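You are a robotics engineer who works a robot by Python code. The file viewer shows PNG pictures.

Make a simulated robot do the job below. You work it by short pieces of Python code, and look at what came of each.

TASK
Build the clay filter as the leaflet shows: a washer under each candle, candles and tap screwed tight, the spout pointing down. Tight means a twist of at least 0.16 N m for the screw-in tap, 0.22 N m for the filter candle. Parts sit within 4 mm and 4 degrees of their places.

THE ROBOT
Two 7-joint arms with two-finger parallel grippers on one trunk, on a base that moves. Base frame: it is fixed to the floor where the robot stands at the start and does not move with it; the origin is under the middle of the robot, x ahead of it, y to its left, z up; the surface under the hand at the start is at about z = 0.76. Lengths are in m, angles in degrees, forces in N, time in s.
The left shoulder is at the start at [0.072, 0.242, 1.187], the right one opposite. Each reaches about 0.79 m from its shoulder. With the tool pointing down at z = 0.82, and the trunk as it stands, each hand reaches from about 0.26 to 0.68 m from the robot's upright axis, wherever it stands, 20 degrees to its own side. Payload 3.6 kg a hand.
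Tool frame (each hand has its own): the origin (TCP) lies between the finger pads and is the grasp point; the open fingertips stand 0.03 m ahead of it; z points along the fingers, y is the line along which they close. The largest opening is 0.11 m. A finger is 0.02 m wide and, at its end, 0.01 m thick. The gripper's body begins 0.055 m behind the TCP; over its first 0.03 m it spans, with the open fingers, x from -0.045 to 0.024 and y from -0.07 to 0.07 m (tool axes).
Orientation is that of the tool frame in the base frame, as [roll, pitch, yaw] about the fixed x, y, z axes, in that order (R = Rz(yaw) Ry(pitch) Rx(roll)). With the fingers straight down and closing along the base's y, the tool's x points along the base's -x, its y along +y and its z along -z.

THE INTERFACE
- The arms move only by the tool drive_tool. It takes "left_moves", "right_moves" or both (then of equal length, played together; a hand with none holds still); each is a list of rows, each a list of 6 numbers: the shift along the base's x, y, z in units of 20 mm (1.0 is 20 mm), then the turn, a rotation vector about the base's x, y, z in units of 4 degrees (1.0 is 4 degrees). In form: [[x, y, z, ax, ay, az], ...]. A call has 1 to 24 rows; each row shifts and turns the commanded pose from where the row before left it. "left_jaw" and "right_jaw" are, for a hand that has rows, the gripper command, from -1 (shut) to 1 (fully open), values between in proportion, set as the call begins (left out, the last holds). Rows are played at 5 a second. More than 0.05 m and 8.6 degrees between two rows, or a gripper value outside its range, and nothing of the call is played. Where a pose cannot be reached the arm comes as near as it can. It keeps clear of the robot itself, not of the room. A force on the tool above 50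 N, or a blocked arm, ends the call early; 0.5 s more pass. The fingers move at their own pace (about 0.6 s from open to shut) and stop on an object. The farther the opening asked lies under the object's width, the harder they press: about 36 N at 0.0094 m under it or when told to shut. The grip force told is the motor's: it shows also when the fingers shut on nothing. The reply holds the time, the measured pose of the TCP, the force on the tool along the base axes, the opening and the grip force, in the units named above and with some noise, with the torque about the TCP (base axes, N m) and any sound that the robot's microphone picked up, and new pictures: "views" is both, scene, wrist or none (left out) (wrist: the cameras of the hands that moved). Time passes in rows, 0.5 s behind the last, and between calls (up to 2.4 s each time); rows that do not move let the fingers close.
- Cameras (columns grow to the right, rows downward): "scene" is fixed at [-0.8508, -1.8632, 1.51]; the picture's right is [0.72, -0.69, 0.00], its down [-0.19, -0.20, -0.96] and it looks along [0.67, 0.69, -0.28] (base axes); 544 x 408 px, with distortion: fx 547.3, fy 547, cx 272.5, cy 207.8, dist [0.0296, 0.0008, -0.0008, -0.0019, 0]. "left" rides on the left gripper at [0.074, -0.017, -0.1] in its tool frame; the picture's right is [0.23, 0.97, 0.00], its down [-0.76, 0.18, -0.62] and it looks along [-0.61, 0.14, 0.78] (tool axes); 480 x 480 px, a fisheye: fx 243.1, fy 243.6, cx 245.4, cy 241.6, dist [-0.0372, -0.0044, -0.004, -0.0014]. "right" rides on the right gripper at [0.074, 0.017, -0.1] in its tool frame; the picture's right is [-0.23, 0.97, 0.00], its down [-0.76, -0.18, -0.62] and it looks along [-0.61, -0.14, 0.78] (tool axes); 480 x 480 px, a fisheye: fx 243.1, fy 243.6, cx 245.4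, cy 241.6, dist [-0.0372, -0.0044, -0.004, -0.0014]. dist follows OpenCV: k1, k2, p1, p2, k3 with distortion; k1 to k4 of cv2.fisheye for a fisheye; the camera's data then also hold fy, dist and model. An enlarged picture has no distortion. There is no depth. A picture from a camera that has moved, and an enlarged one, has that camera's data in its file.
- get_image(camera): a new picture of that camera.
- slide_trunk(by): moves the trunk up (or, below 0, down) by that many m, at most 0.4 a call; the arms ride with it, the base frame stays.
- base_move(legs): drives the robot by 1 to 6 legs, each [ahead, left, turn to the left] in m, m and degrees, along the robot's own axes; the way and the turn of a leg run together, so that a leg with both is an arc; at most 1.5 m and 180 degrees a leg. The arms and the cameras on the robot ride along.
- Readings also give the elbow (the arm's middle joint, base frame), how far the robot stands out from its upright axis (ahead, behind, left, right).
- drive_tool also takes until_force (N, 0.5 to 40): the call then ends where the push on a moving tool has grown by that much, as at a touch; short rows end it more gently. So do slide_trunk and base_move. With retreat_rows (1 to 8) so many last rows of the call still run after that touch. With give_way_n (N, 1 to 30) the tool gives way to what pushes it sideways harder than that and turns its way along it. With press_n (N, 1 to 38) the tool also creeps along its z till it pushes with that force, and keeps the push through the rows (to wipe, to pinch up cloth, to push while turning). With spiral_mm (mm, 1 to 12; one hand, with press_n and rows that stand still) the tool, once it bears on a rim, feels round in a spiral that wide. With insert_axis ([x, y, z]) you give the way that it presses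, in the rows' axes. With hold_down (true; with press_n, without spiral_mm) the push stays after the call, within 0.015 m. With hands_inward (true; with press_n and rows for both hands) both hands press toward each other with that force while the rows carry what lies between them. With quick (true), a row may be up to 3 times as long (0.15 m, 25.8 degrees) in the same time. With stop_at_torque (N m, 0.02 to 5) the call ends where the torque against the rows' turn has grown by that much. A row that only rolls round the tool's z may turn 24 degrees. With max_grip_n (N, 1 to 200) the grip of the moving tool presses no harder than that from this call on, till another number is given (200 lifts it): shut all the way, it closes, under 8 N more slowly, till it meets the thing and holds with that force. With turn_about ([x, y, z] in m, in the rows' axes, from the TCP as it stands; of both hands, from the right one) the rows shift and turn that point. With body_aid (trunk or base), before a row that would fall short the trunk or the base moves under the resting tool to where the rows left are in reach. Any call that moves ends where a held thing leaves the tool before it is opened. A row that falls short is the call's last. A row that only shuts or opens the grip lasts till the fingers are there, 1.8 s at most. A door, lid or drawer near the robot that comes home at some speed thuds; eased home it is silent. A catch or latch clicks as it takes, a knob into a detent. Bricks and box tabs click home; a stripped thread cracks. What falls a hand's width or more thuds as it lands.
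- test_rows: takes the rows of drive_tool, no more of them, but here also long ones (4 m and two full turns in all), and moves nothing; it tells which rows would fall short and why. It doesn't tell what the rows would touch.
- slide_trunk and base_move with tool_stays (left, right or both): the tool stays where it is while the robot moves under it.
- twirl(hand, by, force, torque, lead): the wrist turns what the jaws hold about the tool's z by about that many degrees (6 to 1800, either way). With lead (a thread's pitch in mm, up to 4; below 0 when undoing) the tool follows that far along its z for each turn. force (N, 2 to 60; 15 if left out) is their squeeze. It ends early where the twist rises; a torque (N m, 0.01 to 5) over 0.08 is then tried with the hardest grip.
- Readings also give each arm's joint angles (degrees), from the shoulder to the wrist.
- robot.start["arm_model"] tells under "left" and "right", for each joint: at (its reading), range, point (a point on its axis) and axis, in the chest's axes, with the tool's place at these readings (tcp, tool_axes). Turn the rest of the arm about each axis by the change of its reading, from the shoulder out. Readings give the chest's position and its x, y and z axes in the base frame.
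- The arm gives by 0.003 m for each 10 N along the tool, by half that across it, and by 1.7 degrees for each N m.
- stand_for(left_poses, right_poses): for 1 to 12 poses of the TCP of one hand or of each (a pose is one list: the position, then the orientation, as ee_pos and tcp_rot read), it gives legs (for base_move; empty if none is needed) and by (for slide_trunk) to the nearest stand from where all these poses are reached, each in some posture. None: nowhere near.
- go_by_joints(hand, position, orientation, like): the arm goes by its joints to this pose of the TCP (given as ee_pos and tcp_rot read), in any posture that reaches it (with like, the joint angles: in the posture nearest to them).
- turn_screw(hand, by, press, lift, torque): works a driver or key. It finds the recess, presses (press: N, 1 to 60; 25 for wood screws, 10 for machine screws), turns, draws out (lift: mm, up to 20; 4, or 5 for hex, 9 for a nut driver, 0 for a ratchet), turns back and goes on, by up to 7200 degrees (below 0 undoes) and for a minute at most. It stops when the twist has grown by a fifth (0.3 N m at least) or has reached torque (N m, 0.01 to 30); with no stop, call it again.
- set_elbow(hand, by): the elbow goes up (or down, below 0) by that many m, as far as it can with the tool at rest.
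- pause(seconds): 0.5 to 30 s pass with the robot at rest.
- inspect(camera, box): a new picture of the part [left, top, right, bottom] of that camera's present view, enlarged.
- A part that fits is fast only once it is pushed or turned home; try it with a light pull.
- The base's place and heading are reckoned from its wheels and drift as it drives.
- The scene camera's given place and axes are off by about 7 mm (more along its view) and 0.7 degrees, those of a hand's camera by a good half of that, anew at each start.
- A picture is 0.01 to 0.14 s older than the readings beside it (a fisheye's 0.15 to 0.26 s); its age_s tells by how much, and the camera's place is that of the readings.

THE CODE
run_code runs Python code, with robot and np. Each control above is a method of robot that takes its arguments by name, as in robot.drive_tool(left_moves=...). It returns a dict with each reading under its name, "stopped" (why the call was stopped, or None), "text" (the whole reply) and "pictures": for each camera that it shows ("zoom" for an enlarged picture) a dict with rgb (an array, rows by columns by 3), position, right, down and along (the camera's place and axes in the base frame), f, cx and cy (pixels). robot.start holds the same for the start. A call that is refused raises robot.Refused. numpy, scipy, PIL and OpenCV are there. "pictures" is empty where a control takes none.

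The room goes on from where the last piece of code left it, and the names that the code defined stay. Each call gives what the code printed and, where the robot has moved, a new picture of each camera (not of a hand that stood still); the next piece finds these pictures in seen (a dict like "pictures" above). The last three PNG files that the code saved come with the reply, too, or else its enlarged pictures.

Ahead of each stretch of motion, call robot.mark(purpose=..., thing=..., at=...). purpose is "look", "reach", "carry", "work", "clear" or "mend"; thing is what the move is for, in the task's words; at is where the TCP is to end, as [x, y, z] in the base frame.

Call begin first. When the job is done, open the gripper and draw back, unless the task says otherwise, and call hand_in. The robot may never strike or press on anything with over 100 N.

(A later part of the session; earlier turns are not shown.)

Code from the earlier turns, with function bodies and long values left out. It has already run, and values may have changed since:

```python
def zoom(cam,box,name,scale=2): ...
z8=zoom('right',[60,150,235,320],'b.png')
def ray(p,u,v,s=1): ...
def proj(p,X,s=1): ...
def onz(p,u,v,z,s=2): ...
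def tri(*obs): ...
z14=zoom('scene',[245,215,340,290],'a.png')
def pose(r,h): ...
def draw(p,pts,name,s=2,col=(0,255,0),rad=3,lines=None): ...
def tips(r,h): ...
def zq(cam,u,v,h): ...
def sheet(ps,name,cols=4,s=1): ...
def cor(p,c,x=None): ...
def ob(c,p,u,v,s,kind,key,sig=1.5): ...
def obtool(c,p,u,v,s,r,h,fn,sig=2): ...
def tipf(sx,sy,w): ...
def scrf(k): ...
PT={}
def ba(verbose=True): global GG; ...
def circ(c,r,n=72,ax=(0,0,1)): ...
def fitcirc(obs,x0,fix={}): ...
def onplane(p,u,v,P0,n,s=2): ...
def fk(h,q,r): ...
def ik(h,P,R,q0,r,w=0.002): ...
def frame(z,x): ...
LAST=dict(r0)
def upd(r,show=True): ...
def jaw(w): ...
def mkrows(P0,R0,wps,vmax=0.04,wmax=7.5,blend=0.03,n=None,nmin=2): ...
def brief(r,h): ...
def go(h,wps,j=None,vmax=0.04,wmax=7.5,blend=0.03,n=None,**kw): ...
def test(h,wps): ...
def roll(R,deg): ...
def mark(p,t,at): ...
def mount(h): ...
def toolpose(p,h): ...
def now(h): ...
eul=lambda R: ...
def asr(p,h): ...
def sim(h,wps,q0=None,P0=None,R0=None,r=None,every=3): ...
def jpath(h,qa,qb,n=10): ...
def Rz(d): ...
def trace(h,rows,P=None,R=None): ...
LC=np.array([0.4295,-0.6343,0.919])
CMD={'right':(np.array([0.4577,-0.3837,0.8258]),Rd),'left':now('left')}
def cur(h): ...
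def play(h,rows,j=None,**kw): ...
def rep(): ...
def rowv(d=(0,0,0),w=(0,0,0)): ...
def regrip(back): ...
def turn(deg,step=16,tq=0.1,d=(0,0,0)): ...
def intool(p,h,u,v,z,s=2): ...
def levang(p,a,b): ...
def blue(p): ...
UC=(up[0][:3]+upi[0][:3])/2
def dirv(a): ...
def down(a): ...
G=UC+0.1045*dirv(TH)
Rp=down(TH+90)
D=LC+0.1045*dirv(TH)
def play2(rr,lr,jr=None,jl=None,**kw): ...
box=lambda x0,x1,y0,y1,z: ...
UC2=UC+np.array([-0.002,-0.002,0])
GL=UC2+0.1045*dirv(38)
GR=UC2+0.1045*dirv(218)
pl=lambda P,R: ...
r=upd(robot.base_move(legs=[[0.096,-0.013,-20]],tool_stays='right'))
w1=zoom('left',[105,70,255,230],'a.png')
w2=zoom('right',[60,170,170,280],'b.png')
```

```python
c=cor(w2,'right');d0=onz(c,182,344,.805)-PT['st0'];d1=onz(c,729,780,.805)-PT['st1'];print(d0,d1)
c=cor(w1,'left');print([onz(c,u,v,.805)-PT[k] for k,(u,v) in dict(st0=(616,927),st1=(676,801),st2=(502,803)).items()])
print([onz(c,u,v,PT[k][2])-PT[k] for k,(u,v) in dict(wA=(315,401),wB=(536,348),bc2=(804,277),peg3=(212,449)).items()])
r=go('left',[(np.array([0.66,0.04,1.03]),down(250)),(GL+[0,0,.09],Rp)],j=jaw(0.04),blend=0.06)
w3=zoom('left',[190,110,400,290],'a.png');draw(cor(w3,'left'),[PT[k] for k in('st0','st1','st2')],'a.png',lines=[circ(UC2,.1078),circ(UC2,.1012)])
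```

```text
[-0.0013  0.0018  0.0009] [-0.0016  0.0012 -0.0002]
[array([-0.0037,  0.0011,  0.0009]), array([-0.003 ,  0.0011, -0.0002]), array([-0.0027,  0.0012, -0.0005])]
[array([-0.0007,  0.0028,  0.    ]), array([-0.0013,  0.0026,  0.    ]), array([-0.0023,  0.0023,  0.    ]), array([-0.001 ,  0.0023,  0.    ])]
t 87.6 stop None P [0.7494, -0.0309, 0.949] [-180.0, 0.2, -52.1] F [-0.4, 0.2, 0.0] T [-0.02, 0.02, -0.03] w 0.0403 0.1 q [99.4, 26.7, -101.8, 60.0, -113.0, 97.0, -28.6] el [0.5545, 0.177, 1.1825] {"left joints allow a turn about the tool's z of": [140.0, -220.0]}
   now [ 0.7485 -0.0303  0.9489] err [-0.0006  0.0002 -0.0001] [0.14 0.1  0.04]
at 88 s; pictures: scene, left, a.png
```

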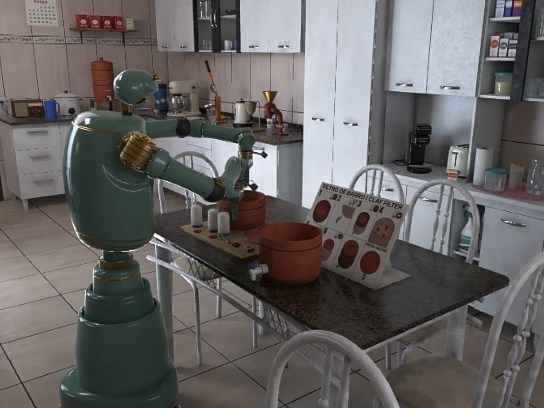

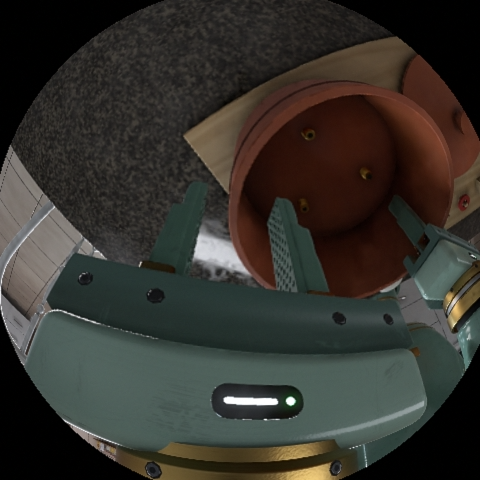

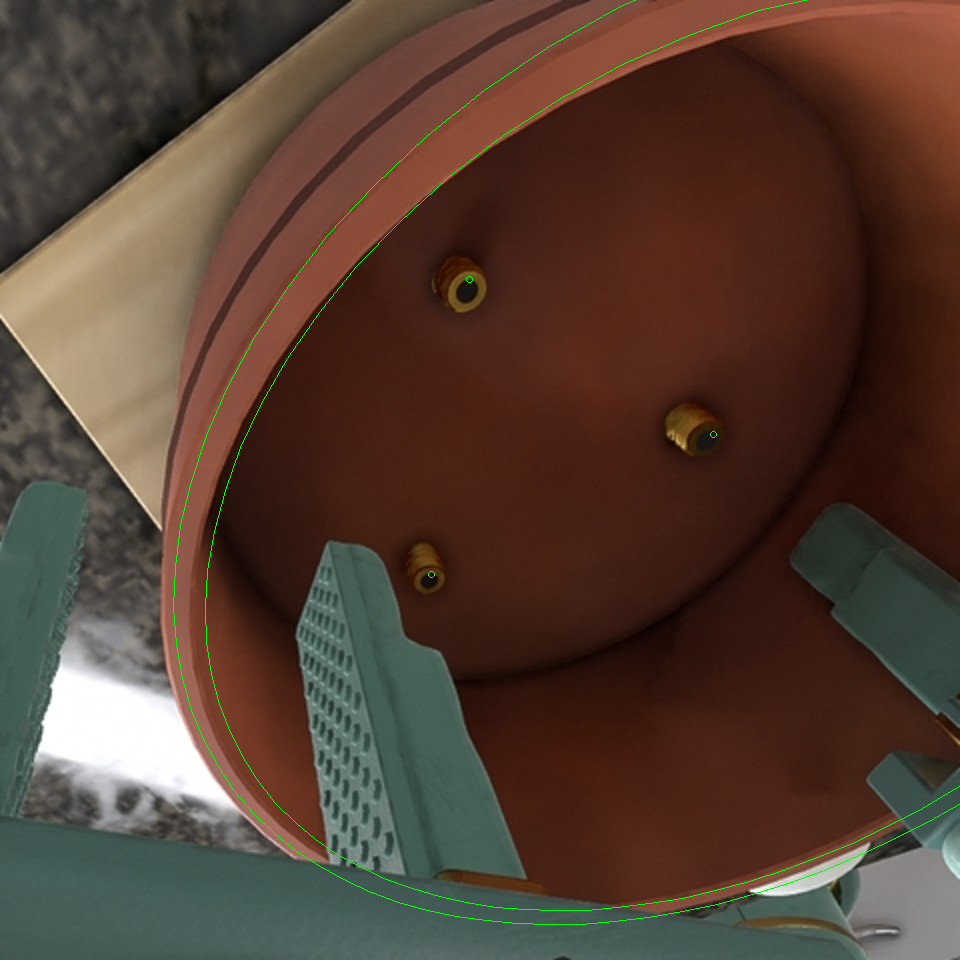

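```python
c=cor(w3,'left');dd=[onz(c,u,v,.805)-PT[k] for k,(u,v) in dict(st0=(467,292),st1=(429,581),st2=(706,440)).items()];print(dd)
print(fitcirc([('left',w3,2,[(196,640),(207,530),(300,318),(560,107),(800,12),(700,902)])],[*UC2,.101],{2:.899}))
UC3=UC+np.array([-0.0017,0.0017,0])
GL=UC3+0.1045*dirv(38);GL[2]=0.860
GR=UC3+0.1045*dirv(218);GR[2]=0.860
r=play2(mkrows(*CMD['right'],[(GR,Rp)],n=4),mkrows(*CMD['left'],[(GL,Rp)],vmax=0.025))
eL=(now('left')[0]-GL)@dirv(38);eR=(now('right')[0]-GR)@dirv(38);print(eL,eR)
if not r['stopped'] and abs(eL-eR)<0.002:
    r=play2([rowv()],[rowv()],-1,-1)
    H0={h:now(h) for h in('left','right')}
    v0=zoom('right',[60,170,170,280],'a.png')
    if np.linalg.norm(r['left_wrist_force'])<10:
        mark('carry','upper pot',D)
        rows=[rowv([0,0,d]) for d in(.002,.004,.006,.007,.006,.004,.002)]+[rowv()]*2
        r=play2(rows,rows)
        v1=zoom('right',[60,170,170,280],'b.png')
        v2=zoom('scene',[205,175,281,232],'c.png')
```

```text
[array([-0.002 ,  0.0022,  0.0009]), array([-0.0019,  0.0019, -0.0002]), array([-0.0008,  0.0022, -0.0005])]
(array([ 0.6657, -0.0922,  0.899 ,  0.1023]), 0.0013)
t 89.2 stop None P [0.5828, -0.1548, 0.8607] [-179.9, 0.1, -52.3] F [0.7, -0.7, 0.1] T [0.0, 0.01, 0.03] w 0.0446 0.1 q [64.6, -6.6, -61.7, 63.9, 87.9, -123.1, -47.3] el [0.3408, -0.3148, 1.0263] {"left joints allow a turn about the tool's z of": [140.0, -210.0], "right joints allow a turn about the tool's z of": [220.0, -120.0]}
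   now [ 0.5837 -0.1551  0.8598] err [-0.001   0.0003 -0.0002] [ 0.14 -0.1  -0.26]
t 89.2 stop None P [0.7482, -0.0252, 0.8602] [-180.0, 0.2, -52.1] F [0.4, 0.4, 0.3] T [-0.01, -0.02, 0.03] w 0.0403 0.1 q [89.6, 24.6, -101.1, 54.4, -113.6, 87.5, -27.1] el [0.5498, 0.1725, 1.1358] {"left joints allow a turn about the tool's z of": [140.0, -210.0], "right joints allow a turn about the tool's z of": [220.0, -120.0]}
   now [ 0.7462 -0.025   0.8617] err [-0.0032  0.0018  0.0017] [ 0.27  0.24 -0.12]
-0.0014476883525460556 -0.0006147563351456029
t 90.0 stop None P [0.5839, -0.155, 0.861] [-180.0, 0.2, -51.6] F [3.1, 3.5, 0.0] T [-0.14, 0.0, 0.2] w 0.0057 36.2 q [64.8, -6.9, -61.7, 63.3, 87.9, -122.9, -48.2] el [0.3439, -0.3114, 1.0255] {'left_mean force': [-2.01, -1.56, 0.1], 'right_mean force': [2.0, 1.97, -0.09], "left joints allow a turn about the tool's z of": [140.0, -210.0], "right joints allow a turn about the tool's z of": [220.0, -120.0]}
   now [ 0.5824 -0.1543  0.8608] err [-0.0024  0.0012  0.0008] [0.08 0.03 0.41]
t 90.0 stop None P [0.748, -0.0265, 0.8604] [-179.9, 0.4, -51.8] F [-3.7, -2.9, -0.5] T [0.15, -0.11, 0.26] w 0.0057 35.7 q [89.7, 24.4, -101.2, 54.4, -113.6, 87.6, -26.6] el [0.5499, 0.167, 1.1351] {'left_mean force': [-2.01, -1.56, 0.1], 'right_mean force': [2.0, 1.97, -0.09], "left joints allow a turn about the tool's z of": [140.0, -210.0], "right joints allow a turn about the tool's z of": [220.0, -120.0]}
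   now [ 0.7472 -0.0264  0.8622] err [-0.0023  0.0004  0.0022] [0.3  0.25 0.28]
t 92.0 stop None P [0.5846, -0.1547, 0.8879] [179.5, 0.2, -52.0] F [4.7, 4.0, -11.1] T [-0.07, 0.06, 0.02] w 0.0057 36.3 q [67.3, -6.5, -61.3, 65.9, 93.9, -128.6, -42.6] el [0.3468, -0.319, 1.0378] {'left_mean force': [-3.93, -3.91, -10.13], 'right_mean force': [3.65, 3.64, -10.56], "left joints allow a turn about the tool's z of": [140.0, -210.0], "right joints allow a turn about the tool's z of": [220.0, -130.0]}
   now [ 0.5835 -0.1543  0.8889] err [-0.0013  0.0012 -0.0021] [-0.21  0.52  0.03]
t 92.0 stop None P [0.7484, -0.0273, 0.8883] [179.6, 0.5, -52.0] F [-4.0, -3.3, -10.9] T [-0.04, 0.06, 0.1] w 0.0057 36.0 q [92.7, 25.5, -101.4, 56.9, -113.2, 90.6, -27.2] el [0.5526, 0.1729, 1.1469] {'left_mean force': [-3.93, -3.91, -10.13], 'right_mean force': [3.65, 3.64, -10.56], "left joints allow a turn about the tool's z of": [140.0, -210.0], "right joints allow a turn about the tool's z of": [220.0, -130.0]}
   now [ 0.7466 -0.0293  0.887 ] err [-0.0028 -0.0026 -0.004 ] [ 0.18  0.6  -0.04]
at 92 s; pictures: scene, right, left, a.png, b.png, c.png
```

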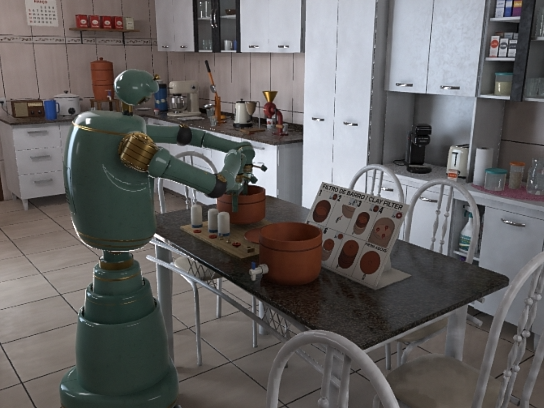

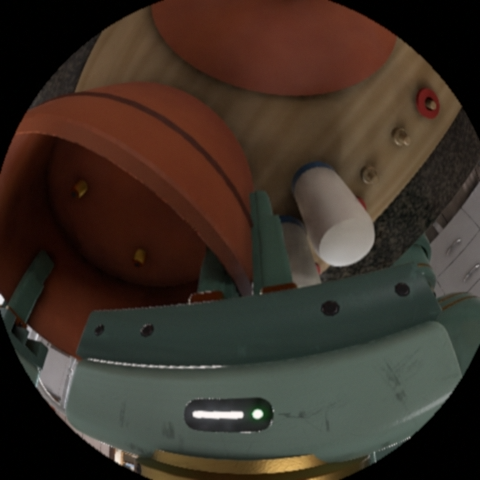

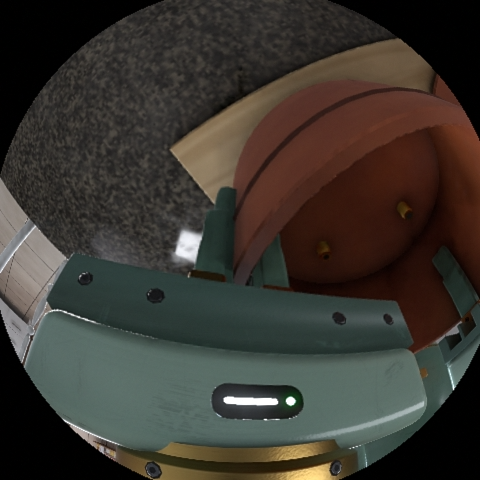

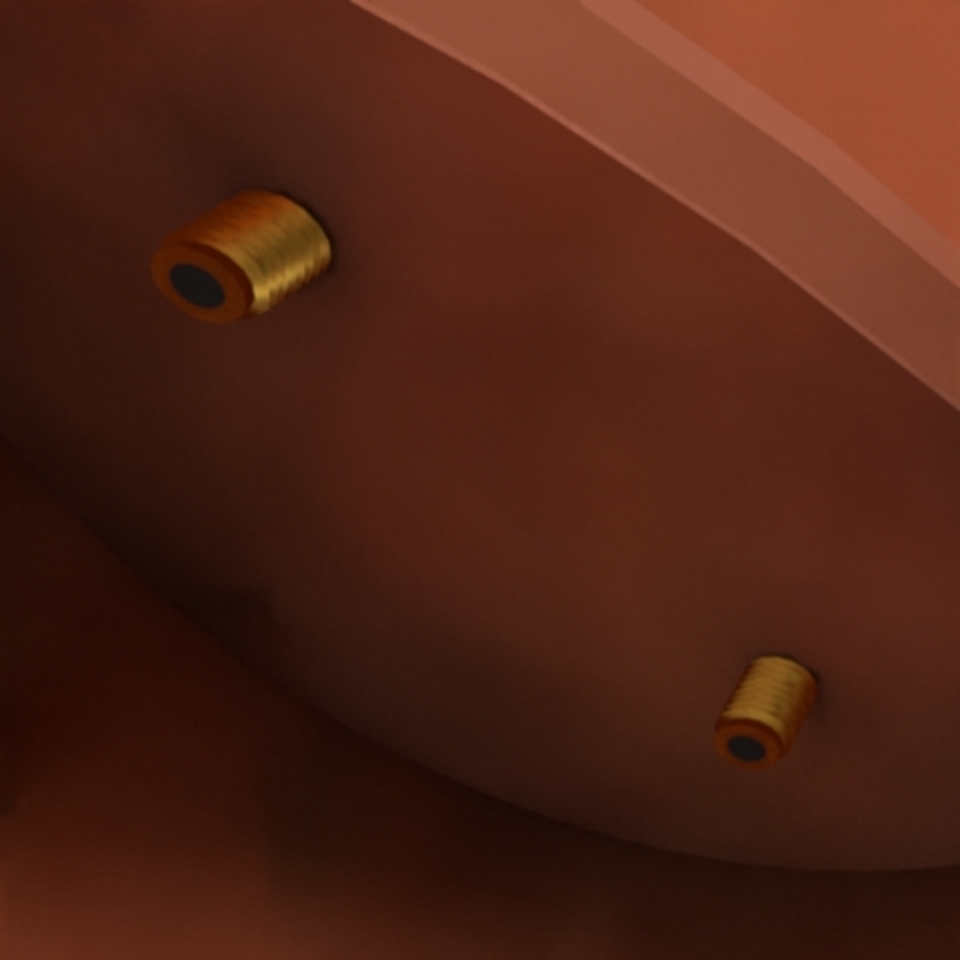

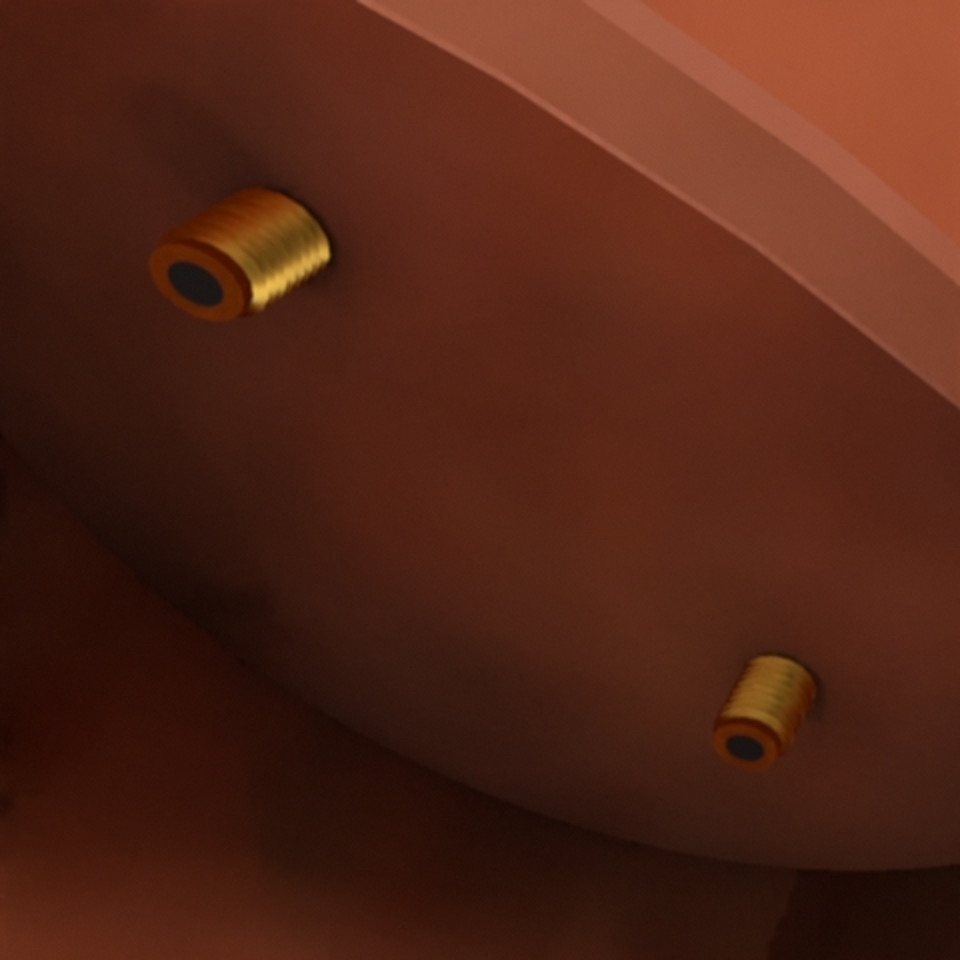

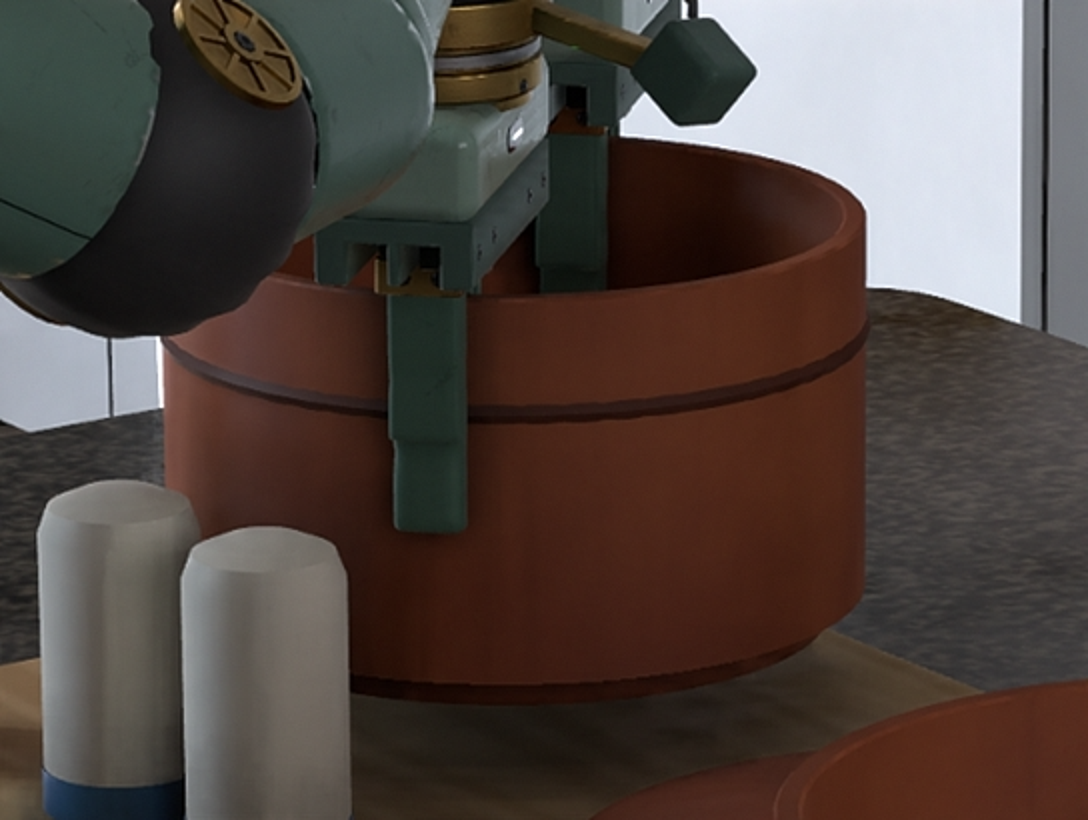

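```python
dv=np.array([0.520-0.667,-0.209+0.091,0])
P,R=CMD['right']
rows=mkrows(P,R,[(P+[0,0,.125],R),(P+dv+[0,0,.16],R)],vmax=0.025,blend=0.035)
rl=[list(a) for a in rows];rl[0]=[float(a) for a in np.array(rl[0])+np.array(rowv(-0.001*dirv(38)))]
print(robot.test_rows(left_moves=rl,right_moves=rows)['text'])
if 'every row' in robot.test_rows(left_moves=rl,right_moves=rows)['text']:
    r=play2(rows,rl)
    v1=zoom('right',[60,170,170,280],'b.png')
```

```text
every row is in reach
t 95.4 stop None P [0.4383, -0.2729, 1.0505] [179.7, 0.1, -51.9] F [3.1, 2.8, -12.2] T [-0.06, 0.06, 0.07] w 0.0057 35.8 q [91.5, 31.2, -71.3, 116.1, 141.9, -135.2, -13.7] el [0.2892, -0.506, 1.1629] {"left joints allow a turn about the tool's z of": [170.0, -200.0], "right joints allow a turn about the tool's z of": [250.0, -180.0]}
   now [ 0.4399 -0.2733  1.0504] err [ 0.0021  0.0001 -0.0006] [-0.18  0.36  0.18]
t 95.4 stop None P [0.6018, -0.147, 1.0502] [179.7, 0.4, -51.8] F [-2.7, -3.3, -9.1] T [0.01, 0.08, 0.09] w 0.0057 36.3 q [110.2, 19.0, -96.7, 84.3, -112.5, 107.3, -1.4] el [0.5464, 0.1383, 1.2471] {"left joints allow a turn about the tool's z of": [170.0, -200.0], "right joints allow a turn about the tool's z of": [250.0, -180.0]}
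   now [ 0.6004 -0.1468  1.0505] err [-0.0012 -0.0014 -0.0005] [0.09 0.44 0.15]
at 95 s; pictures: scene, right, left, b.png
```

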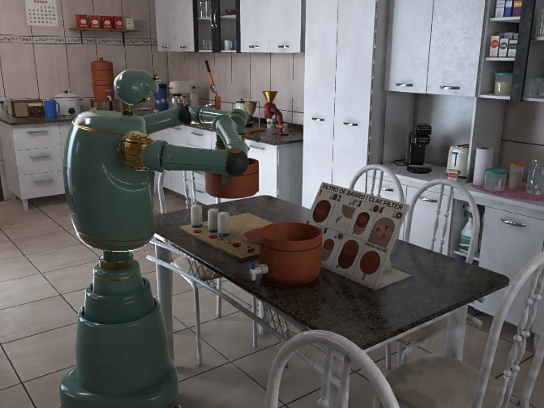

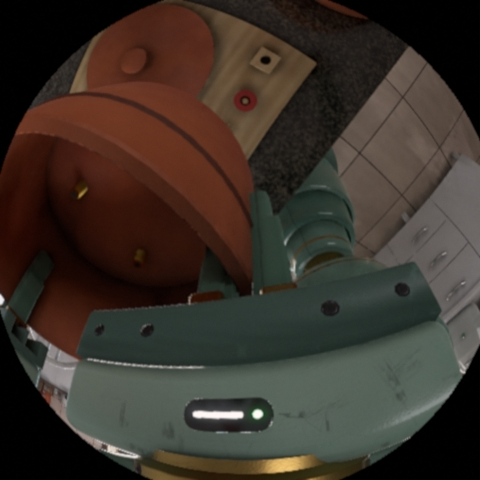

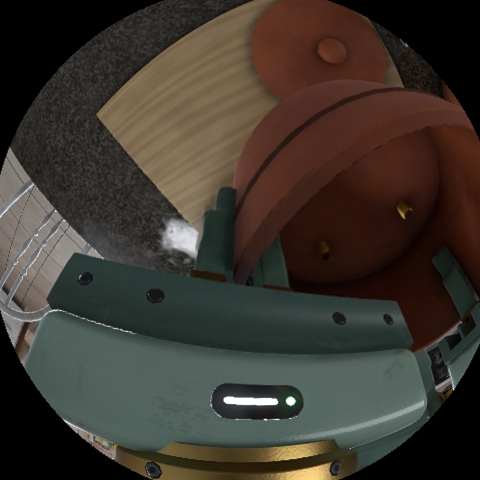

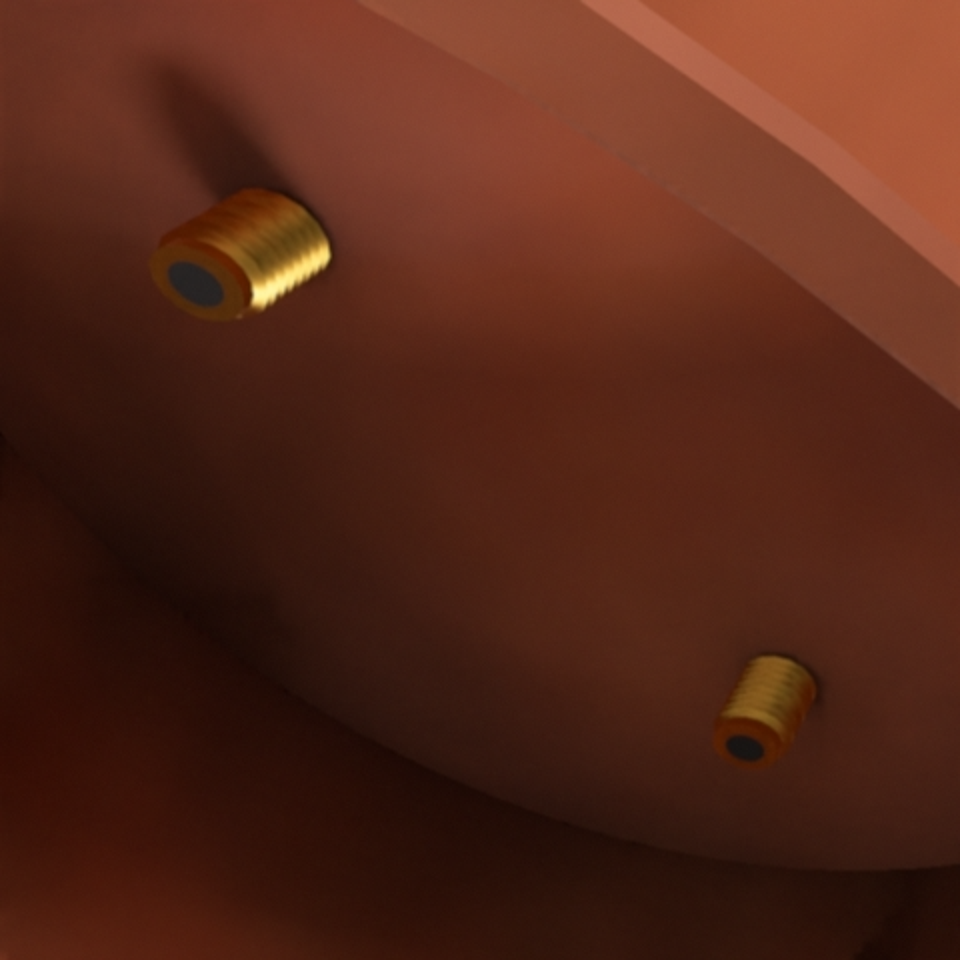

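```python
b0=np.array(LAST['robot x, y, heading'])
r=upd(robot.base_move(legs=[[0.060,-0.4306,0]]))
def rebase(b0,b1):
    Rr=Rz(b1[2]-b0[2])
    for h in CMD:
        P,R=CMD[h];CMD[h]=(Rr@(P-np.array([b0[0],b0[1],0]))+np.array([b1[0],b1[1],0]),Rr@R)
rebase(b0,np.array(LAST['robot x, y, heading']))
for h in CMD: print(h,CMD[h][0],now(h)[0])
s1=zoom('scene',[235,160,345,243],'a.png')
s2=zoom('scene',[252,198,330,257],'b.png')
```

```text
t: 98.2
left_ee_pos: [0.5173, -0.5494, 1.0507]
left_tcp_rot: [179.6, 0.3, -51.2]
left_wrist_force: [-2.1, -1.7, -9.3]
left_torque: [-0.04, 0.07, 0.17]
left_grip_width: 0.0057
left_gripper_force: 36.0
left_joint angles: [110.2, 18.9, -96.7, 84.2, -112.5, 107.3, -1.4]
left_elbow: [0.4587, -0.2616, 1.2448]
right_ee_pos: [0.3536, -0.6784, 1.0511]
right_tcp_rot: [179.6, 0.1, -51.2]
right_wrist_force: [3.3, 3.9, -10.8]
right_torque: [-0.06, 0.06, 0.12]
right_grip_width: 0.0057
right_gripper_force: 35.6
right_joint angles: [91.6, 31.3, -71.4, 116.1, 141.9, -135.0, -13.8]
right_elbow: [0.2076, -0.9126, 1.1611]
trunk travel left (down, up): [-0.301, 0.462]
robot x, y, heading: [0.0012, -0.4396, -19.5]
stands out: [0.619, 0.325, 0.382, 0.447]
chest position: [0.0537, -0.4567, 1.1873]
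chest axes: [[0.932, -0.3308, -0.1482], [0.3344, 0.9424, -0.0005], [0.1399, -0.0491, 0.989]]
right [ 0.3501 -0.6852  1.051 ] [ 0.3534 -0.6772  1.0498]
left [ 0.5129 -0.5557  1.051 ] [ 0.5153 -0.5486  1.0504]
at 98 s; pictures: scene, right, left, a.png, b.png
```

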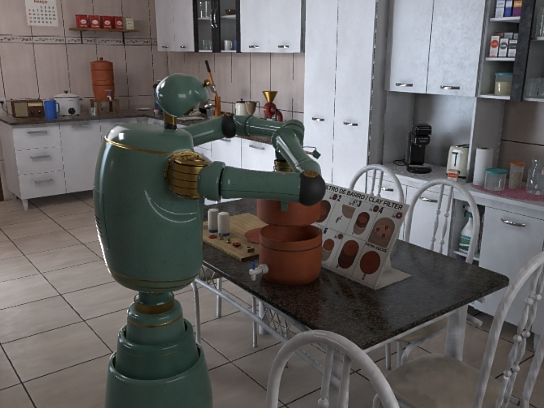

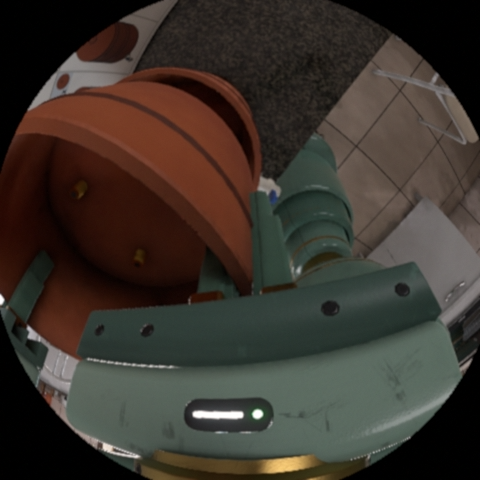

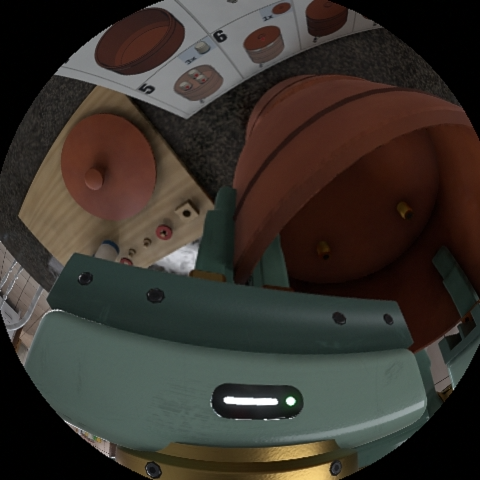

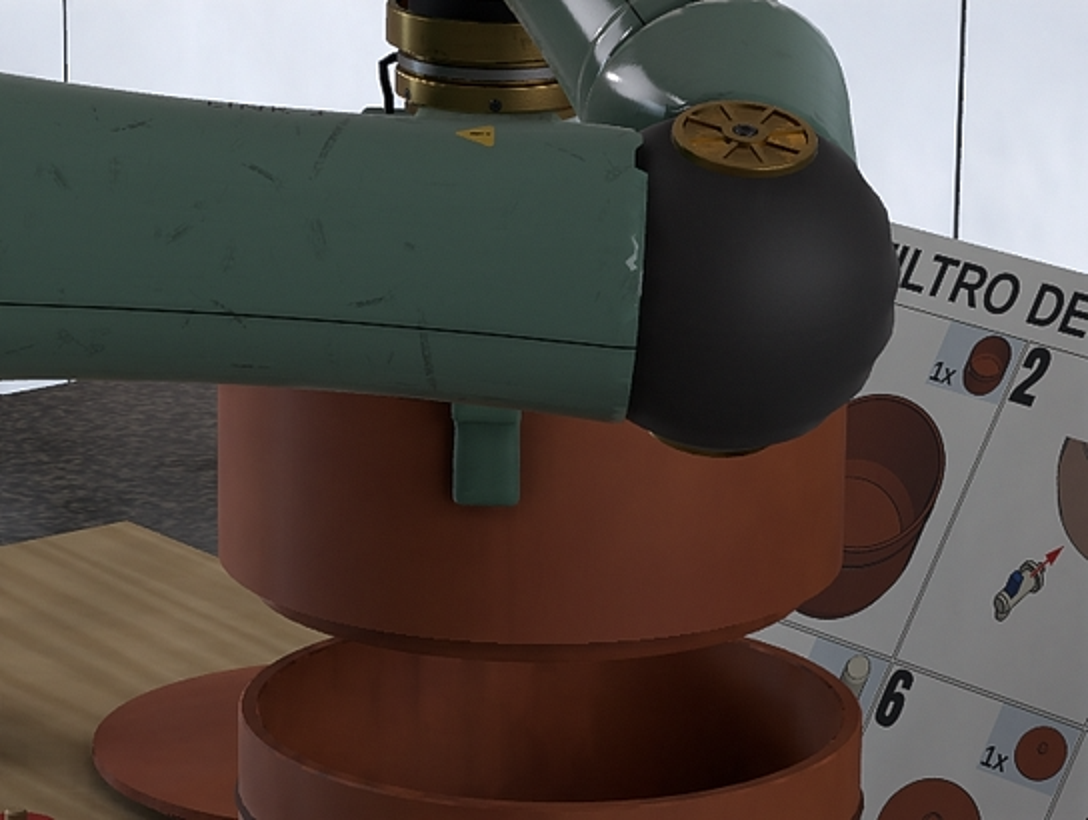

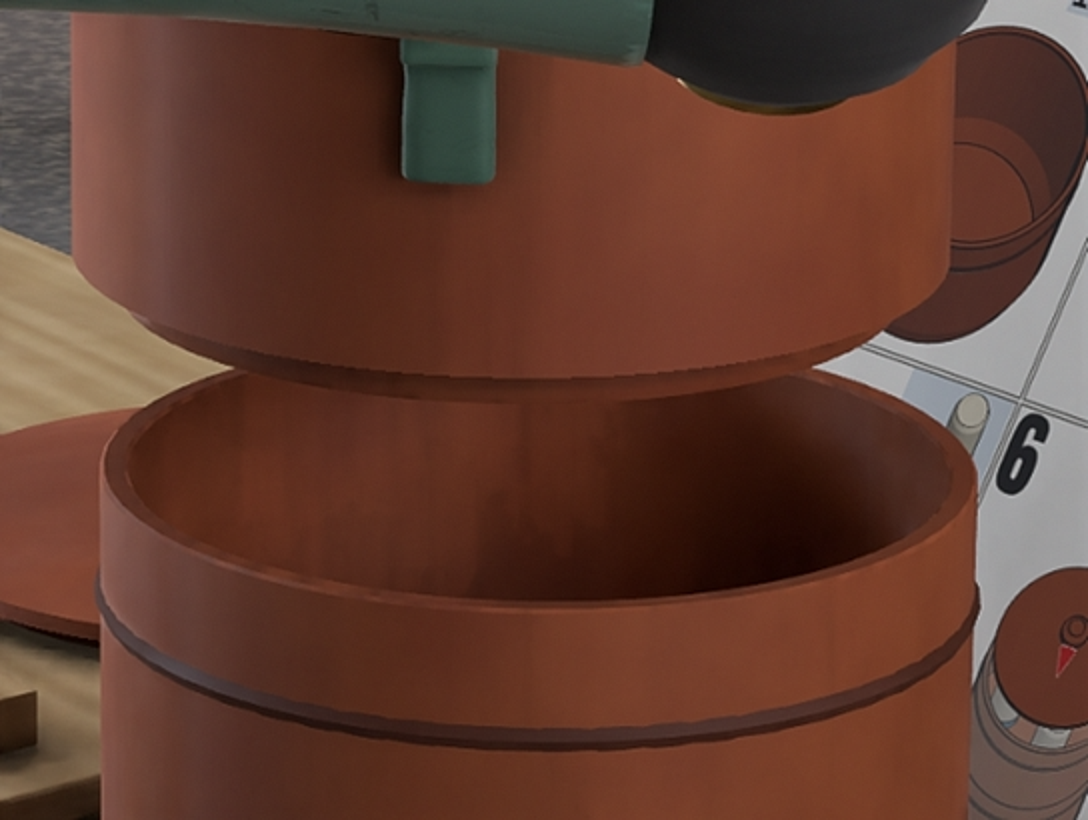

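```python
lo_=fitcirc([('scene',s2,2,[(101,467),(977,474),(160,405),(900,403)])],[*LC,.108],{2:.918});print('lower world',lo_)
lo_=fitcirc([('scene',s2,2,[(127,462),(950,466),(545,601),(300,575),(800,566)])],[*LC,.101],{2:.919});print('lower world inner',lo_)
up_=fitcirc([('scene',s2,2,[(73,252),(948,262),(520,379),(300,362),(730,361)])],[*LC,.108],{2:.9695});print('upper world',up_)
print('upper odom',(now('left')[0]+now('right')[0])/2)
g1=zoom('right',[120,55,290,210],'a.png');draw(cor(g1,'right'),None,'a.png',lines=[circ(LC,.108),circ(LC,.101)])
g2=zoom('left',[115,185,205,275],'b.png');draw(cor(g2,'left'),[PT[k] for k in('peg1','peg2','peg3')],'b.png')
g3=zoom('left',[170,55,330,160],'c.png');draw(cor(g3,'left'),[PT['leaf']],'c.png',lines=[circ(LC,.108),circ(LC,.101)])
```

```text
lower world (array([ 0.4248, -0.6389,  0.918 ,  0.1074]), 0.0003)
lower world inner (array([ 0.4273, -0.6356,  0.919 ,  0.101 ]), 0.0015)
upper world (array([ 0.434 , -0.6187,  0.9695,  0.1075]), 0.0007)
upper odom [ 0.4343 -0.6129  1.0501]
at 98 s; pictures: a.png, b.png, c.png
```

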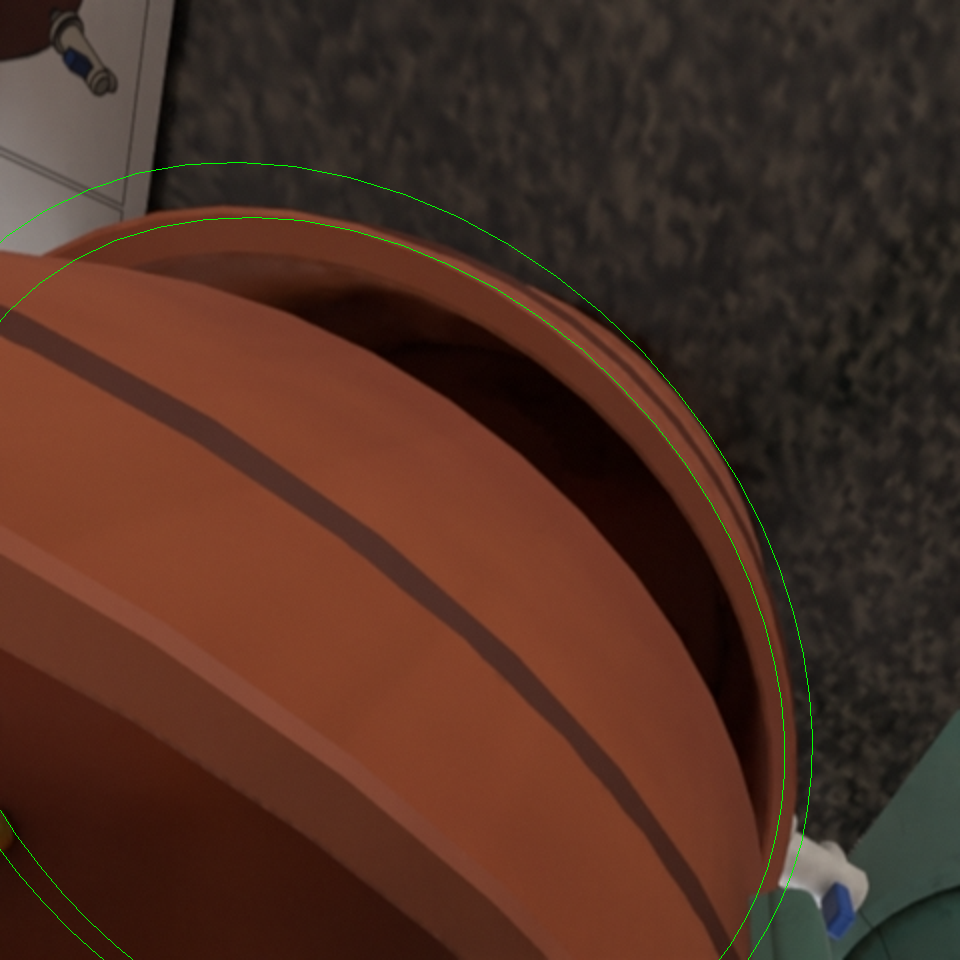

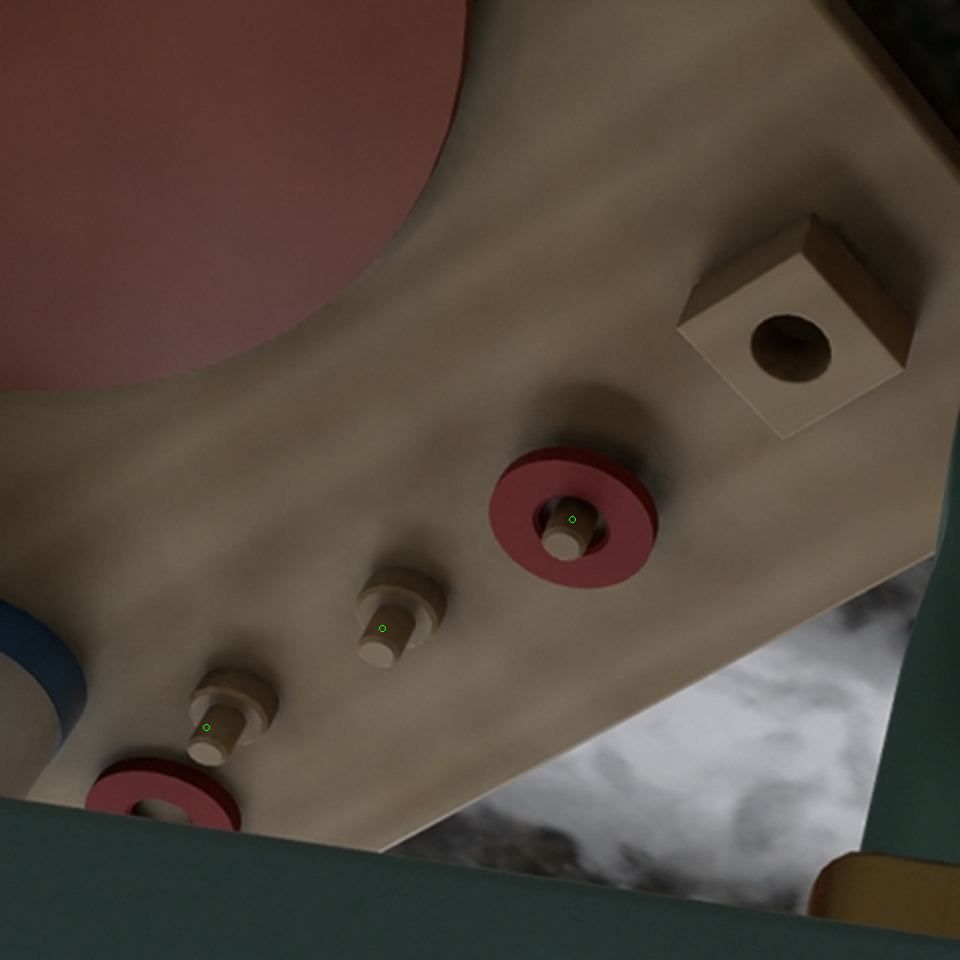

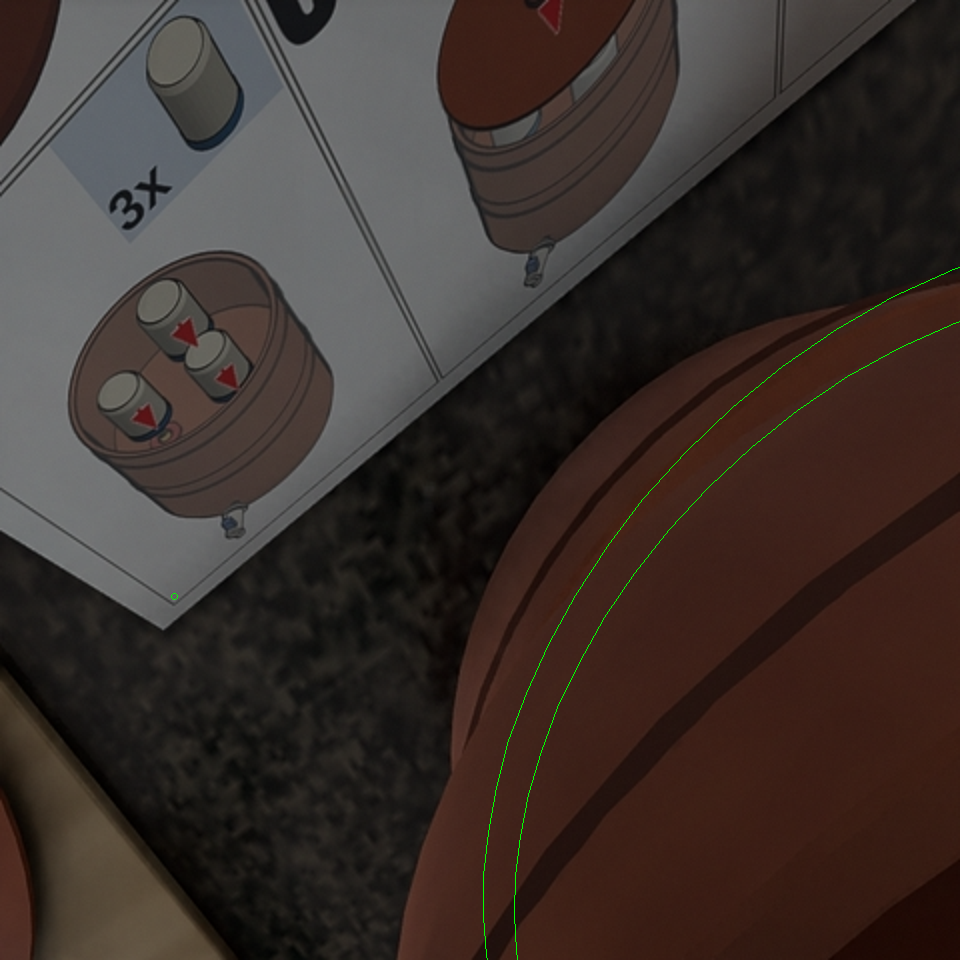

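```python
fi=fitcirc([('right',g1,2,[(250,252),(450,301),(600,415),(690,532),(750,660),(768,750)])],[*LC,.101],{2:.919,3:.1013});print(fi)
fo=fitcirc([('right',g1,2,[(50,252),(225,206),(400,234),(785,650),(797,760),(790,850)])],[*LC,.101],{2:.9185,3:.108});print(fo)
c=cor(g2,'left');print([onz(c,u,v,PT[k][2])-PT[k] for k,(u,v) in dict(peg1=(562,546),peg2=(377,654),peg3=(205,754)).items()],onz(cor(g3,'left'),163,629,PT['leaf'][2])-PT['leaf'])
print(fitcirc([('scene',z14,2,[(200,178),(847,181),(540,286),(300,254),(750,258)]),('right',z8,2,[(146,470),(330,356),(200,382),(500,396),(570,438)])],[.42,-.63,.91,.10]))
v1=zoom('right',[60,170,170,280],'b.png');c=cor(v1,'right');zs_=now('right')[0][2]-0.861+0.805
print(onz(c,195,284,zs_)-0.052*dirv(-6.6),onz(c,745,748,zs_)-0.052*dirv(113.4))
```

```text
(array([ 0.4315, -0.628 ,  0.919 ,  0.1013]), 0.0007)
(array([ 0.43  , -0.6281,  0.9185,  0.108 ]), 0.0005)
[array([-0.0031,  0.0071,  0.    ]), array([-0.0036,  0.007 ,  0.    ]), array([-0.0045,  0.0071,  0.    ])] [-0.0038  0.0098  0.    ]
(array([ 0.4288, -0.6341,  0.9183,  0.1013]), 0.0006)
[ 0.4346 -0.6141  0.9938] [ 0.4344 -0.6146  0.9938]
at 98 s; pictures: b.png
```

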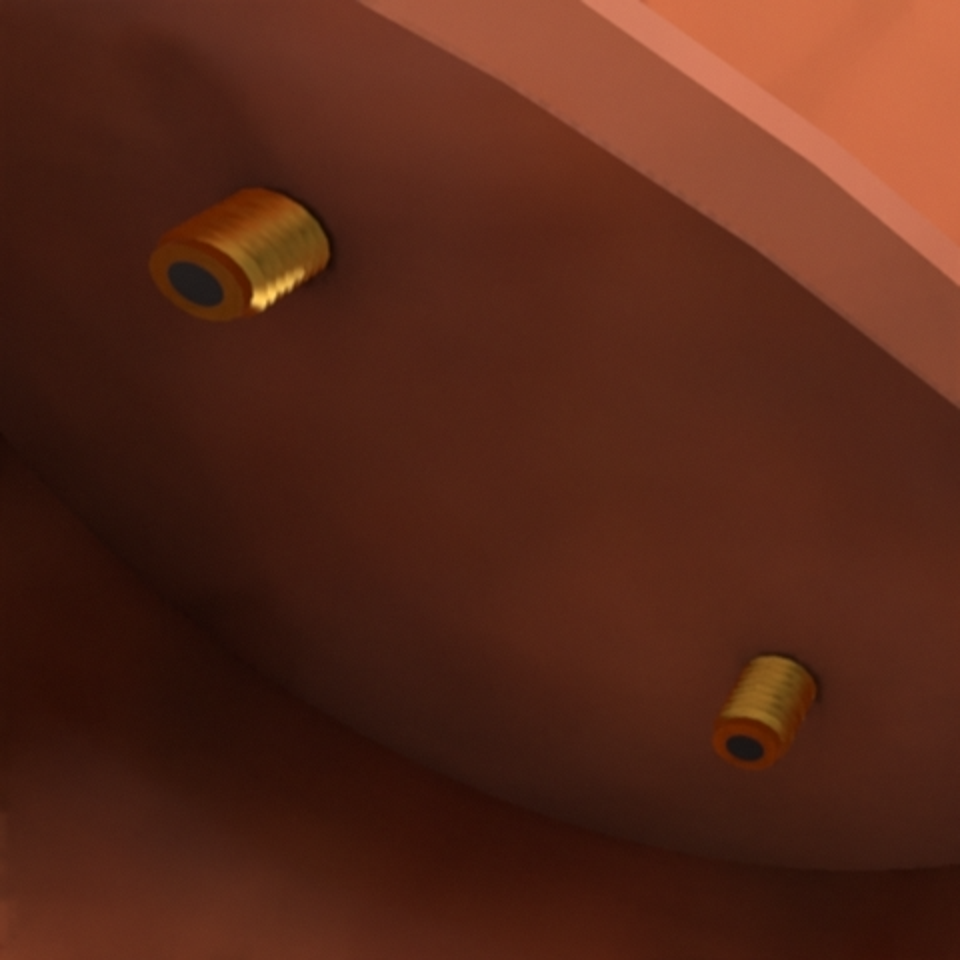

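```python
for h in CMD: CMD[h]=(now(h)[0]+[0,0,.001],now(h)[1])
P,R=CMD['right']
rows=mkrows(P,R,[(P+[-.0045,-.014,-.02],R),(P+[-.0047,-.0146,-.036],R)],vmax=0.01,blend=0.01)
r=play2(rows,rows)
s2=zoom('scene',[252,198,330,257],'b.png')
print('upper odom',(now('left')[0]+now('right')[0])/2)
```

```text
t 99.9 stop None P [0.3482, -0.6916, 1.0132] [179.7, 0.2, -51.2] F [0.2, 0.0, -9.8] T [-0.02, 0.04, 0.01] w 0.0057 36.2 q [84.8, 34.1, -70.6, 118.2, 135.3, -134.0, -17.0] el [0.1887, -0.9223, 1.1317] {"left joints allow a turn about the tool's z of": [170.0, -190.0], "right joints allow a turn about the tool's z of": [240.0, -170.0]}
   now [ 0.3484 -0.6912  1.0145] err [-0.0002  0.0006 -0.0003] [0.3  0.1  0.04]
t 99.9 stop None P [0.5115, -0.5633, 1.0142] [179.6, 0.6, -51.3] F [-0.8, -1.1, -10.2] T [0.03, -0.05, 0.03] w 0.0057 35.8 q [106.1, 16.6, -97.4, 83.2, -114.2, 103.8, 1.6] el [0.4602, -0.2755, 1.2237] {"left joints allow a turn about the tool's z of": [170.0, -190.0], "right joints allow a turn about the tool's z of": [240.0, -170.0]}
   now [ 0.5103 -0.5636  1.0138] err [-0.0003 -0.0005 -0.0016] [ 0.29  0.03 -0.02]
upper odom [ 0.4294 -0.6274  1.0141]
at 100 s; pictures: scene, right, left, b.png
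```

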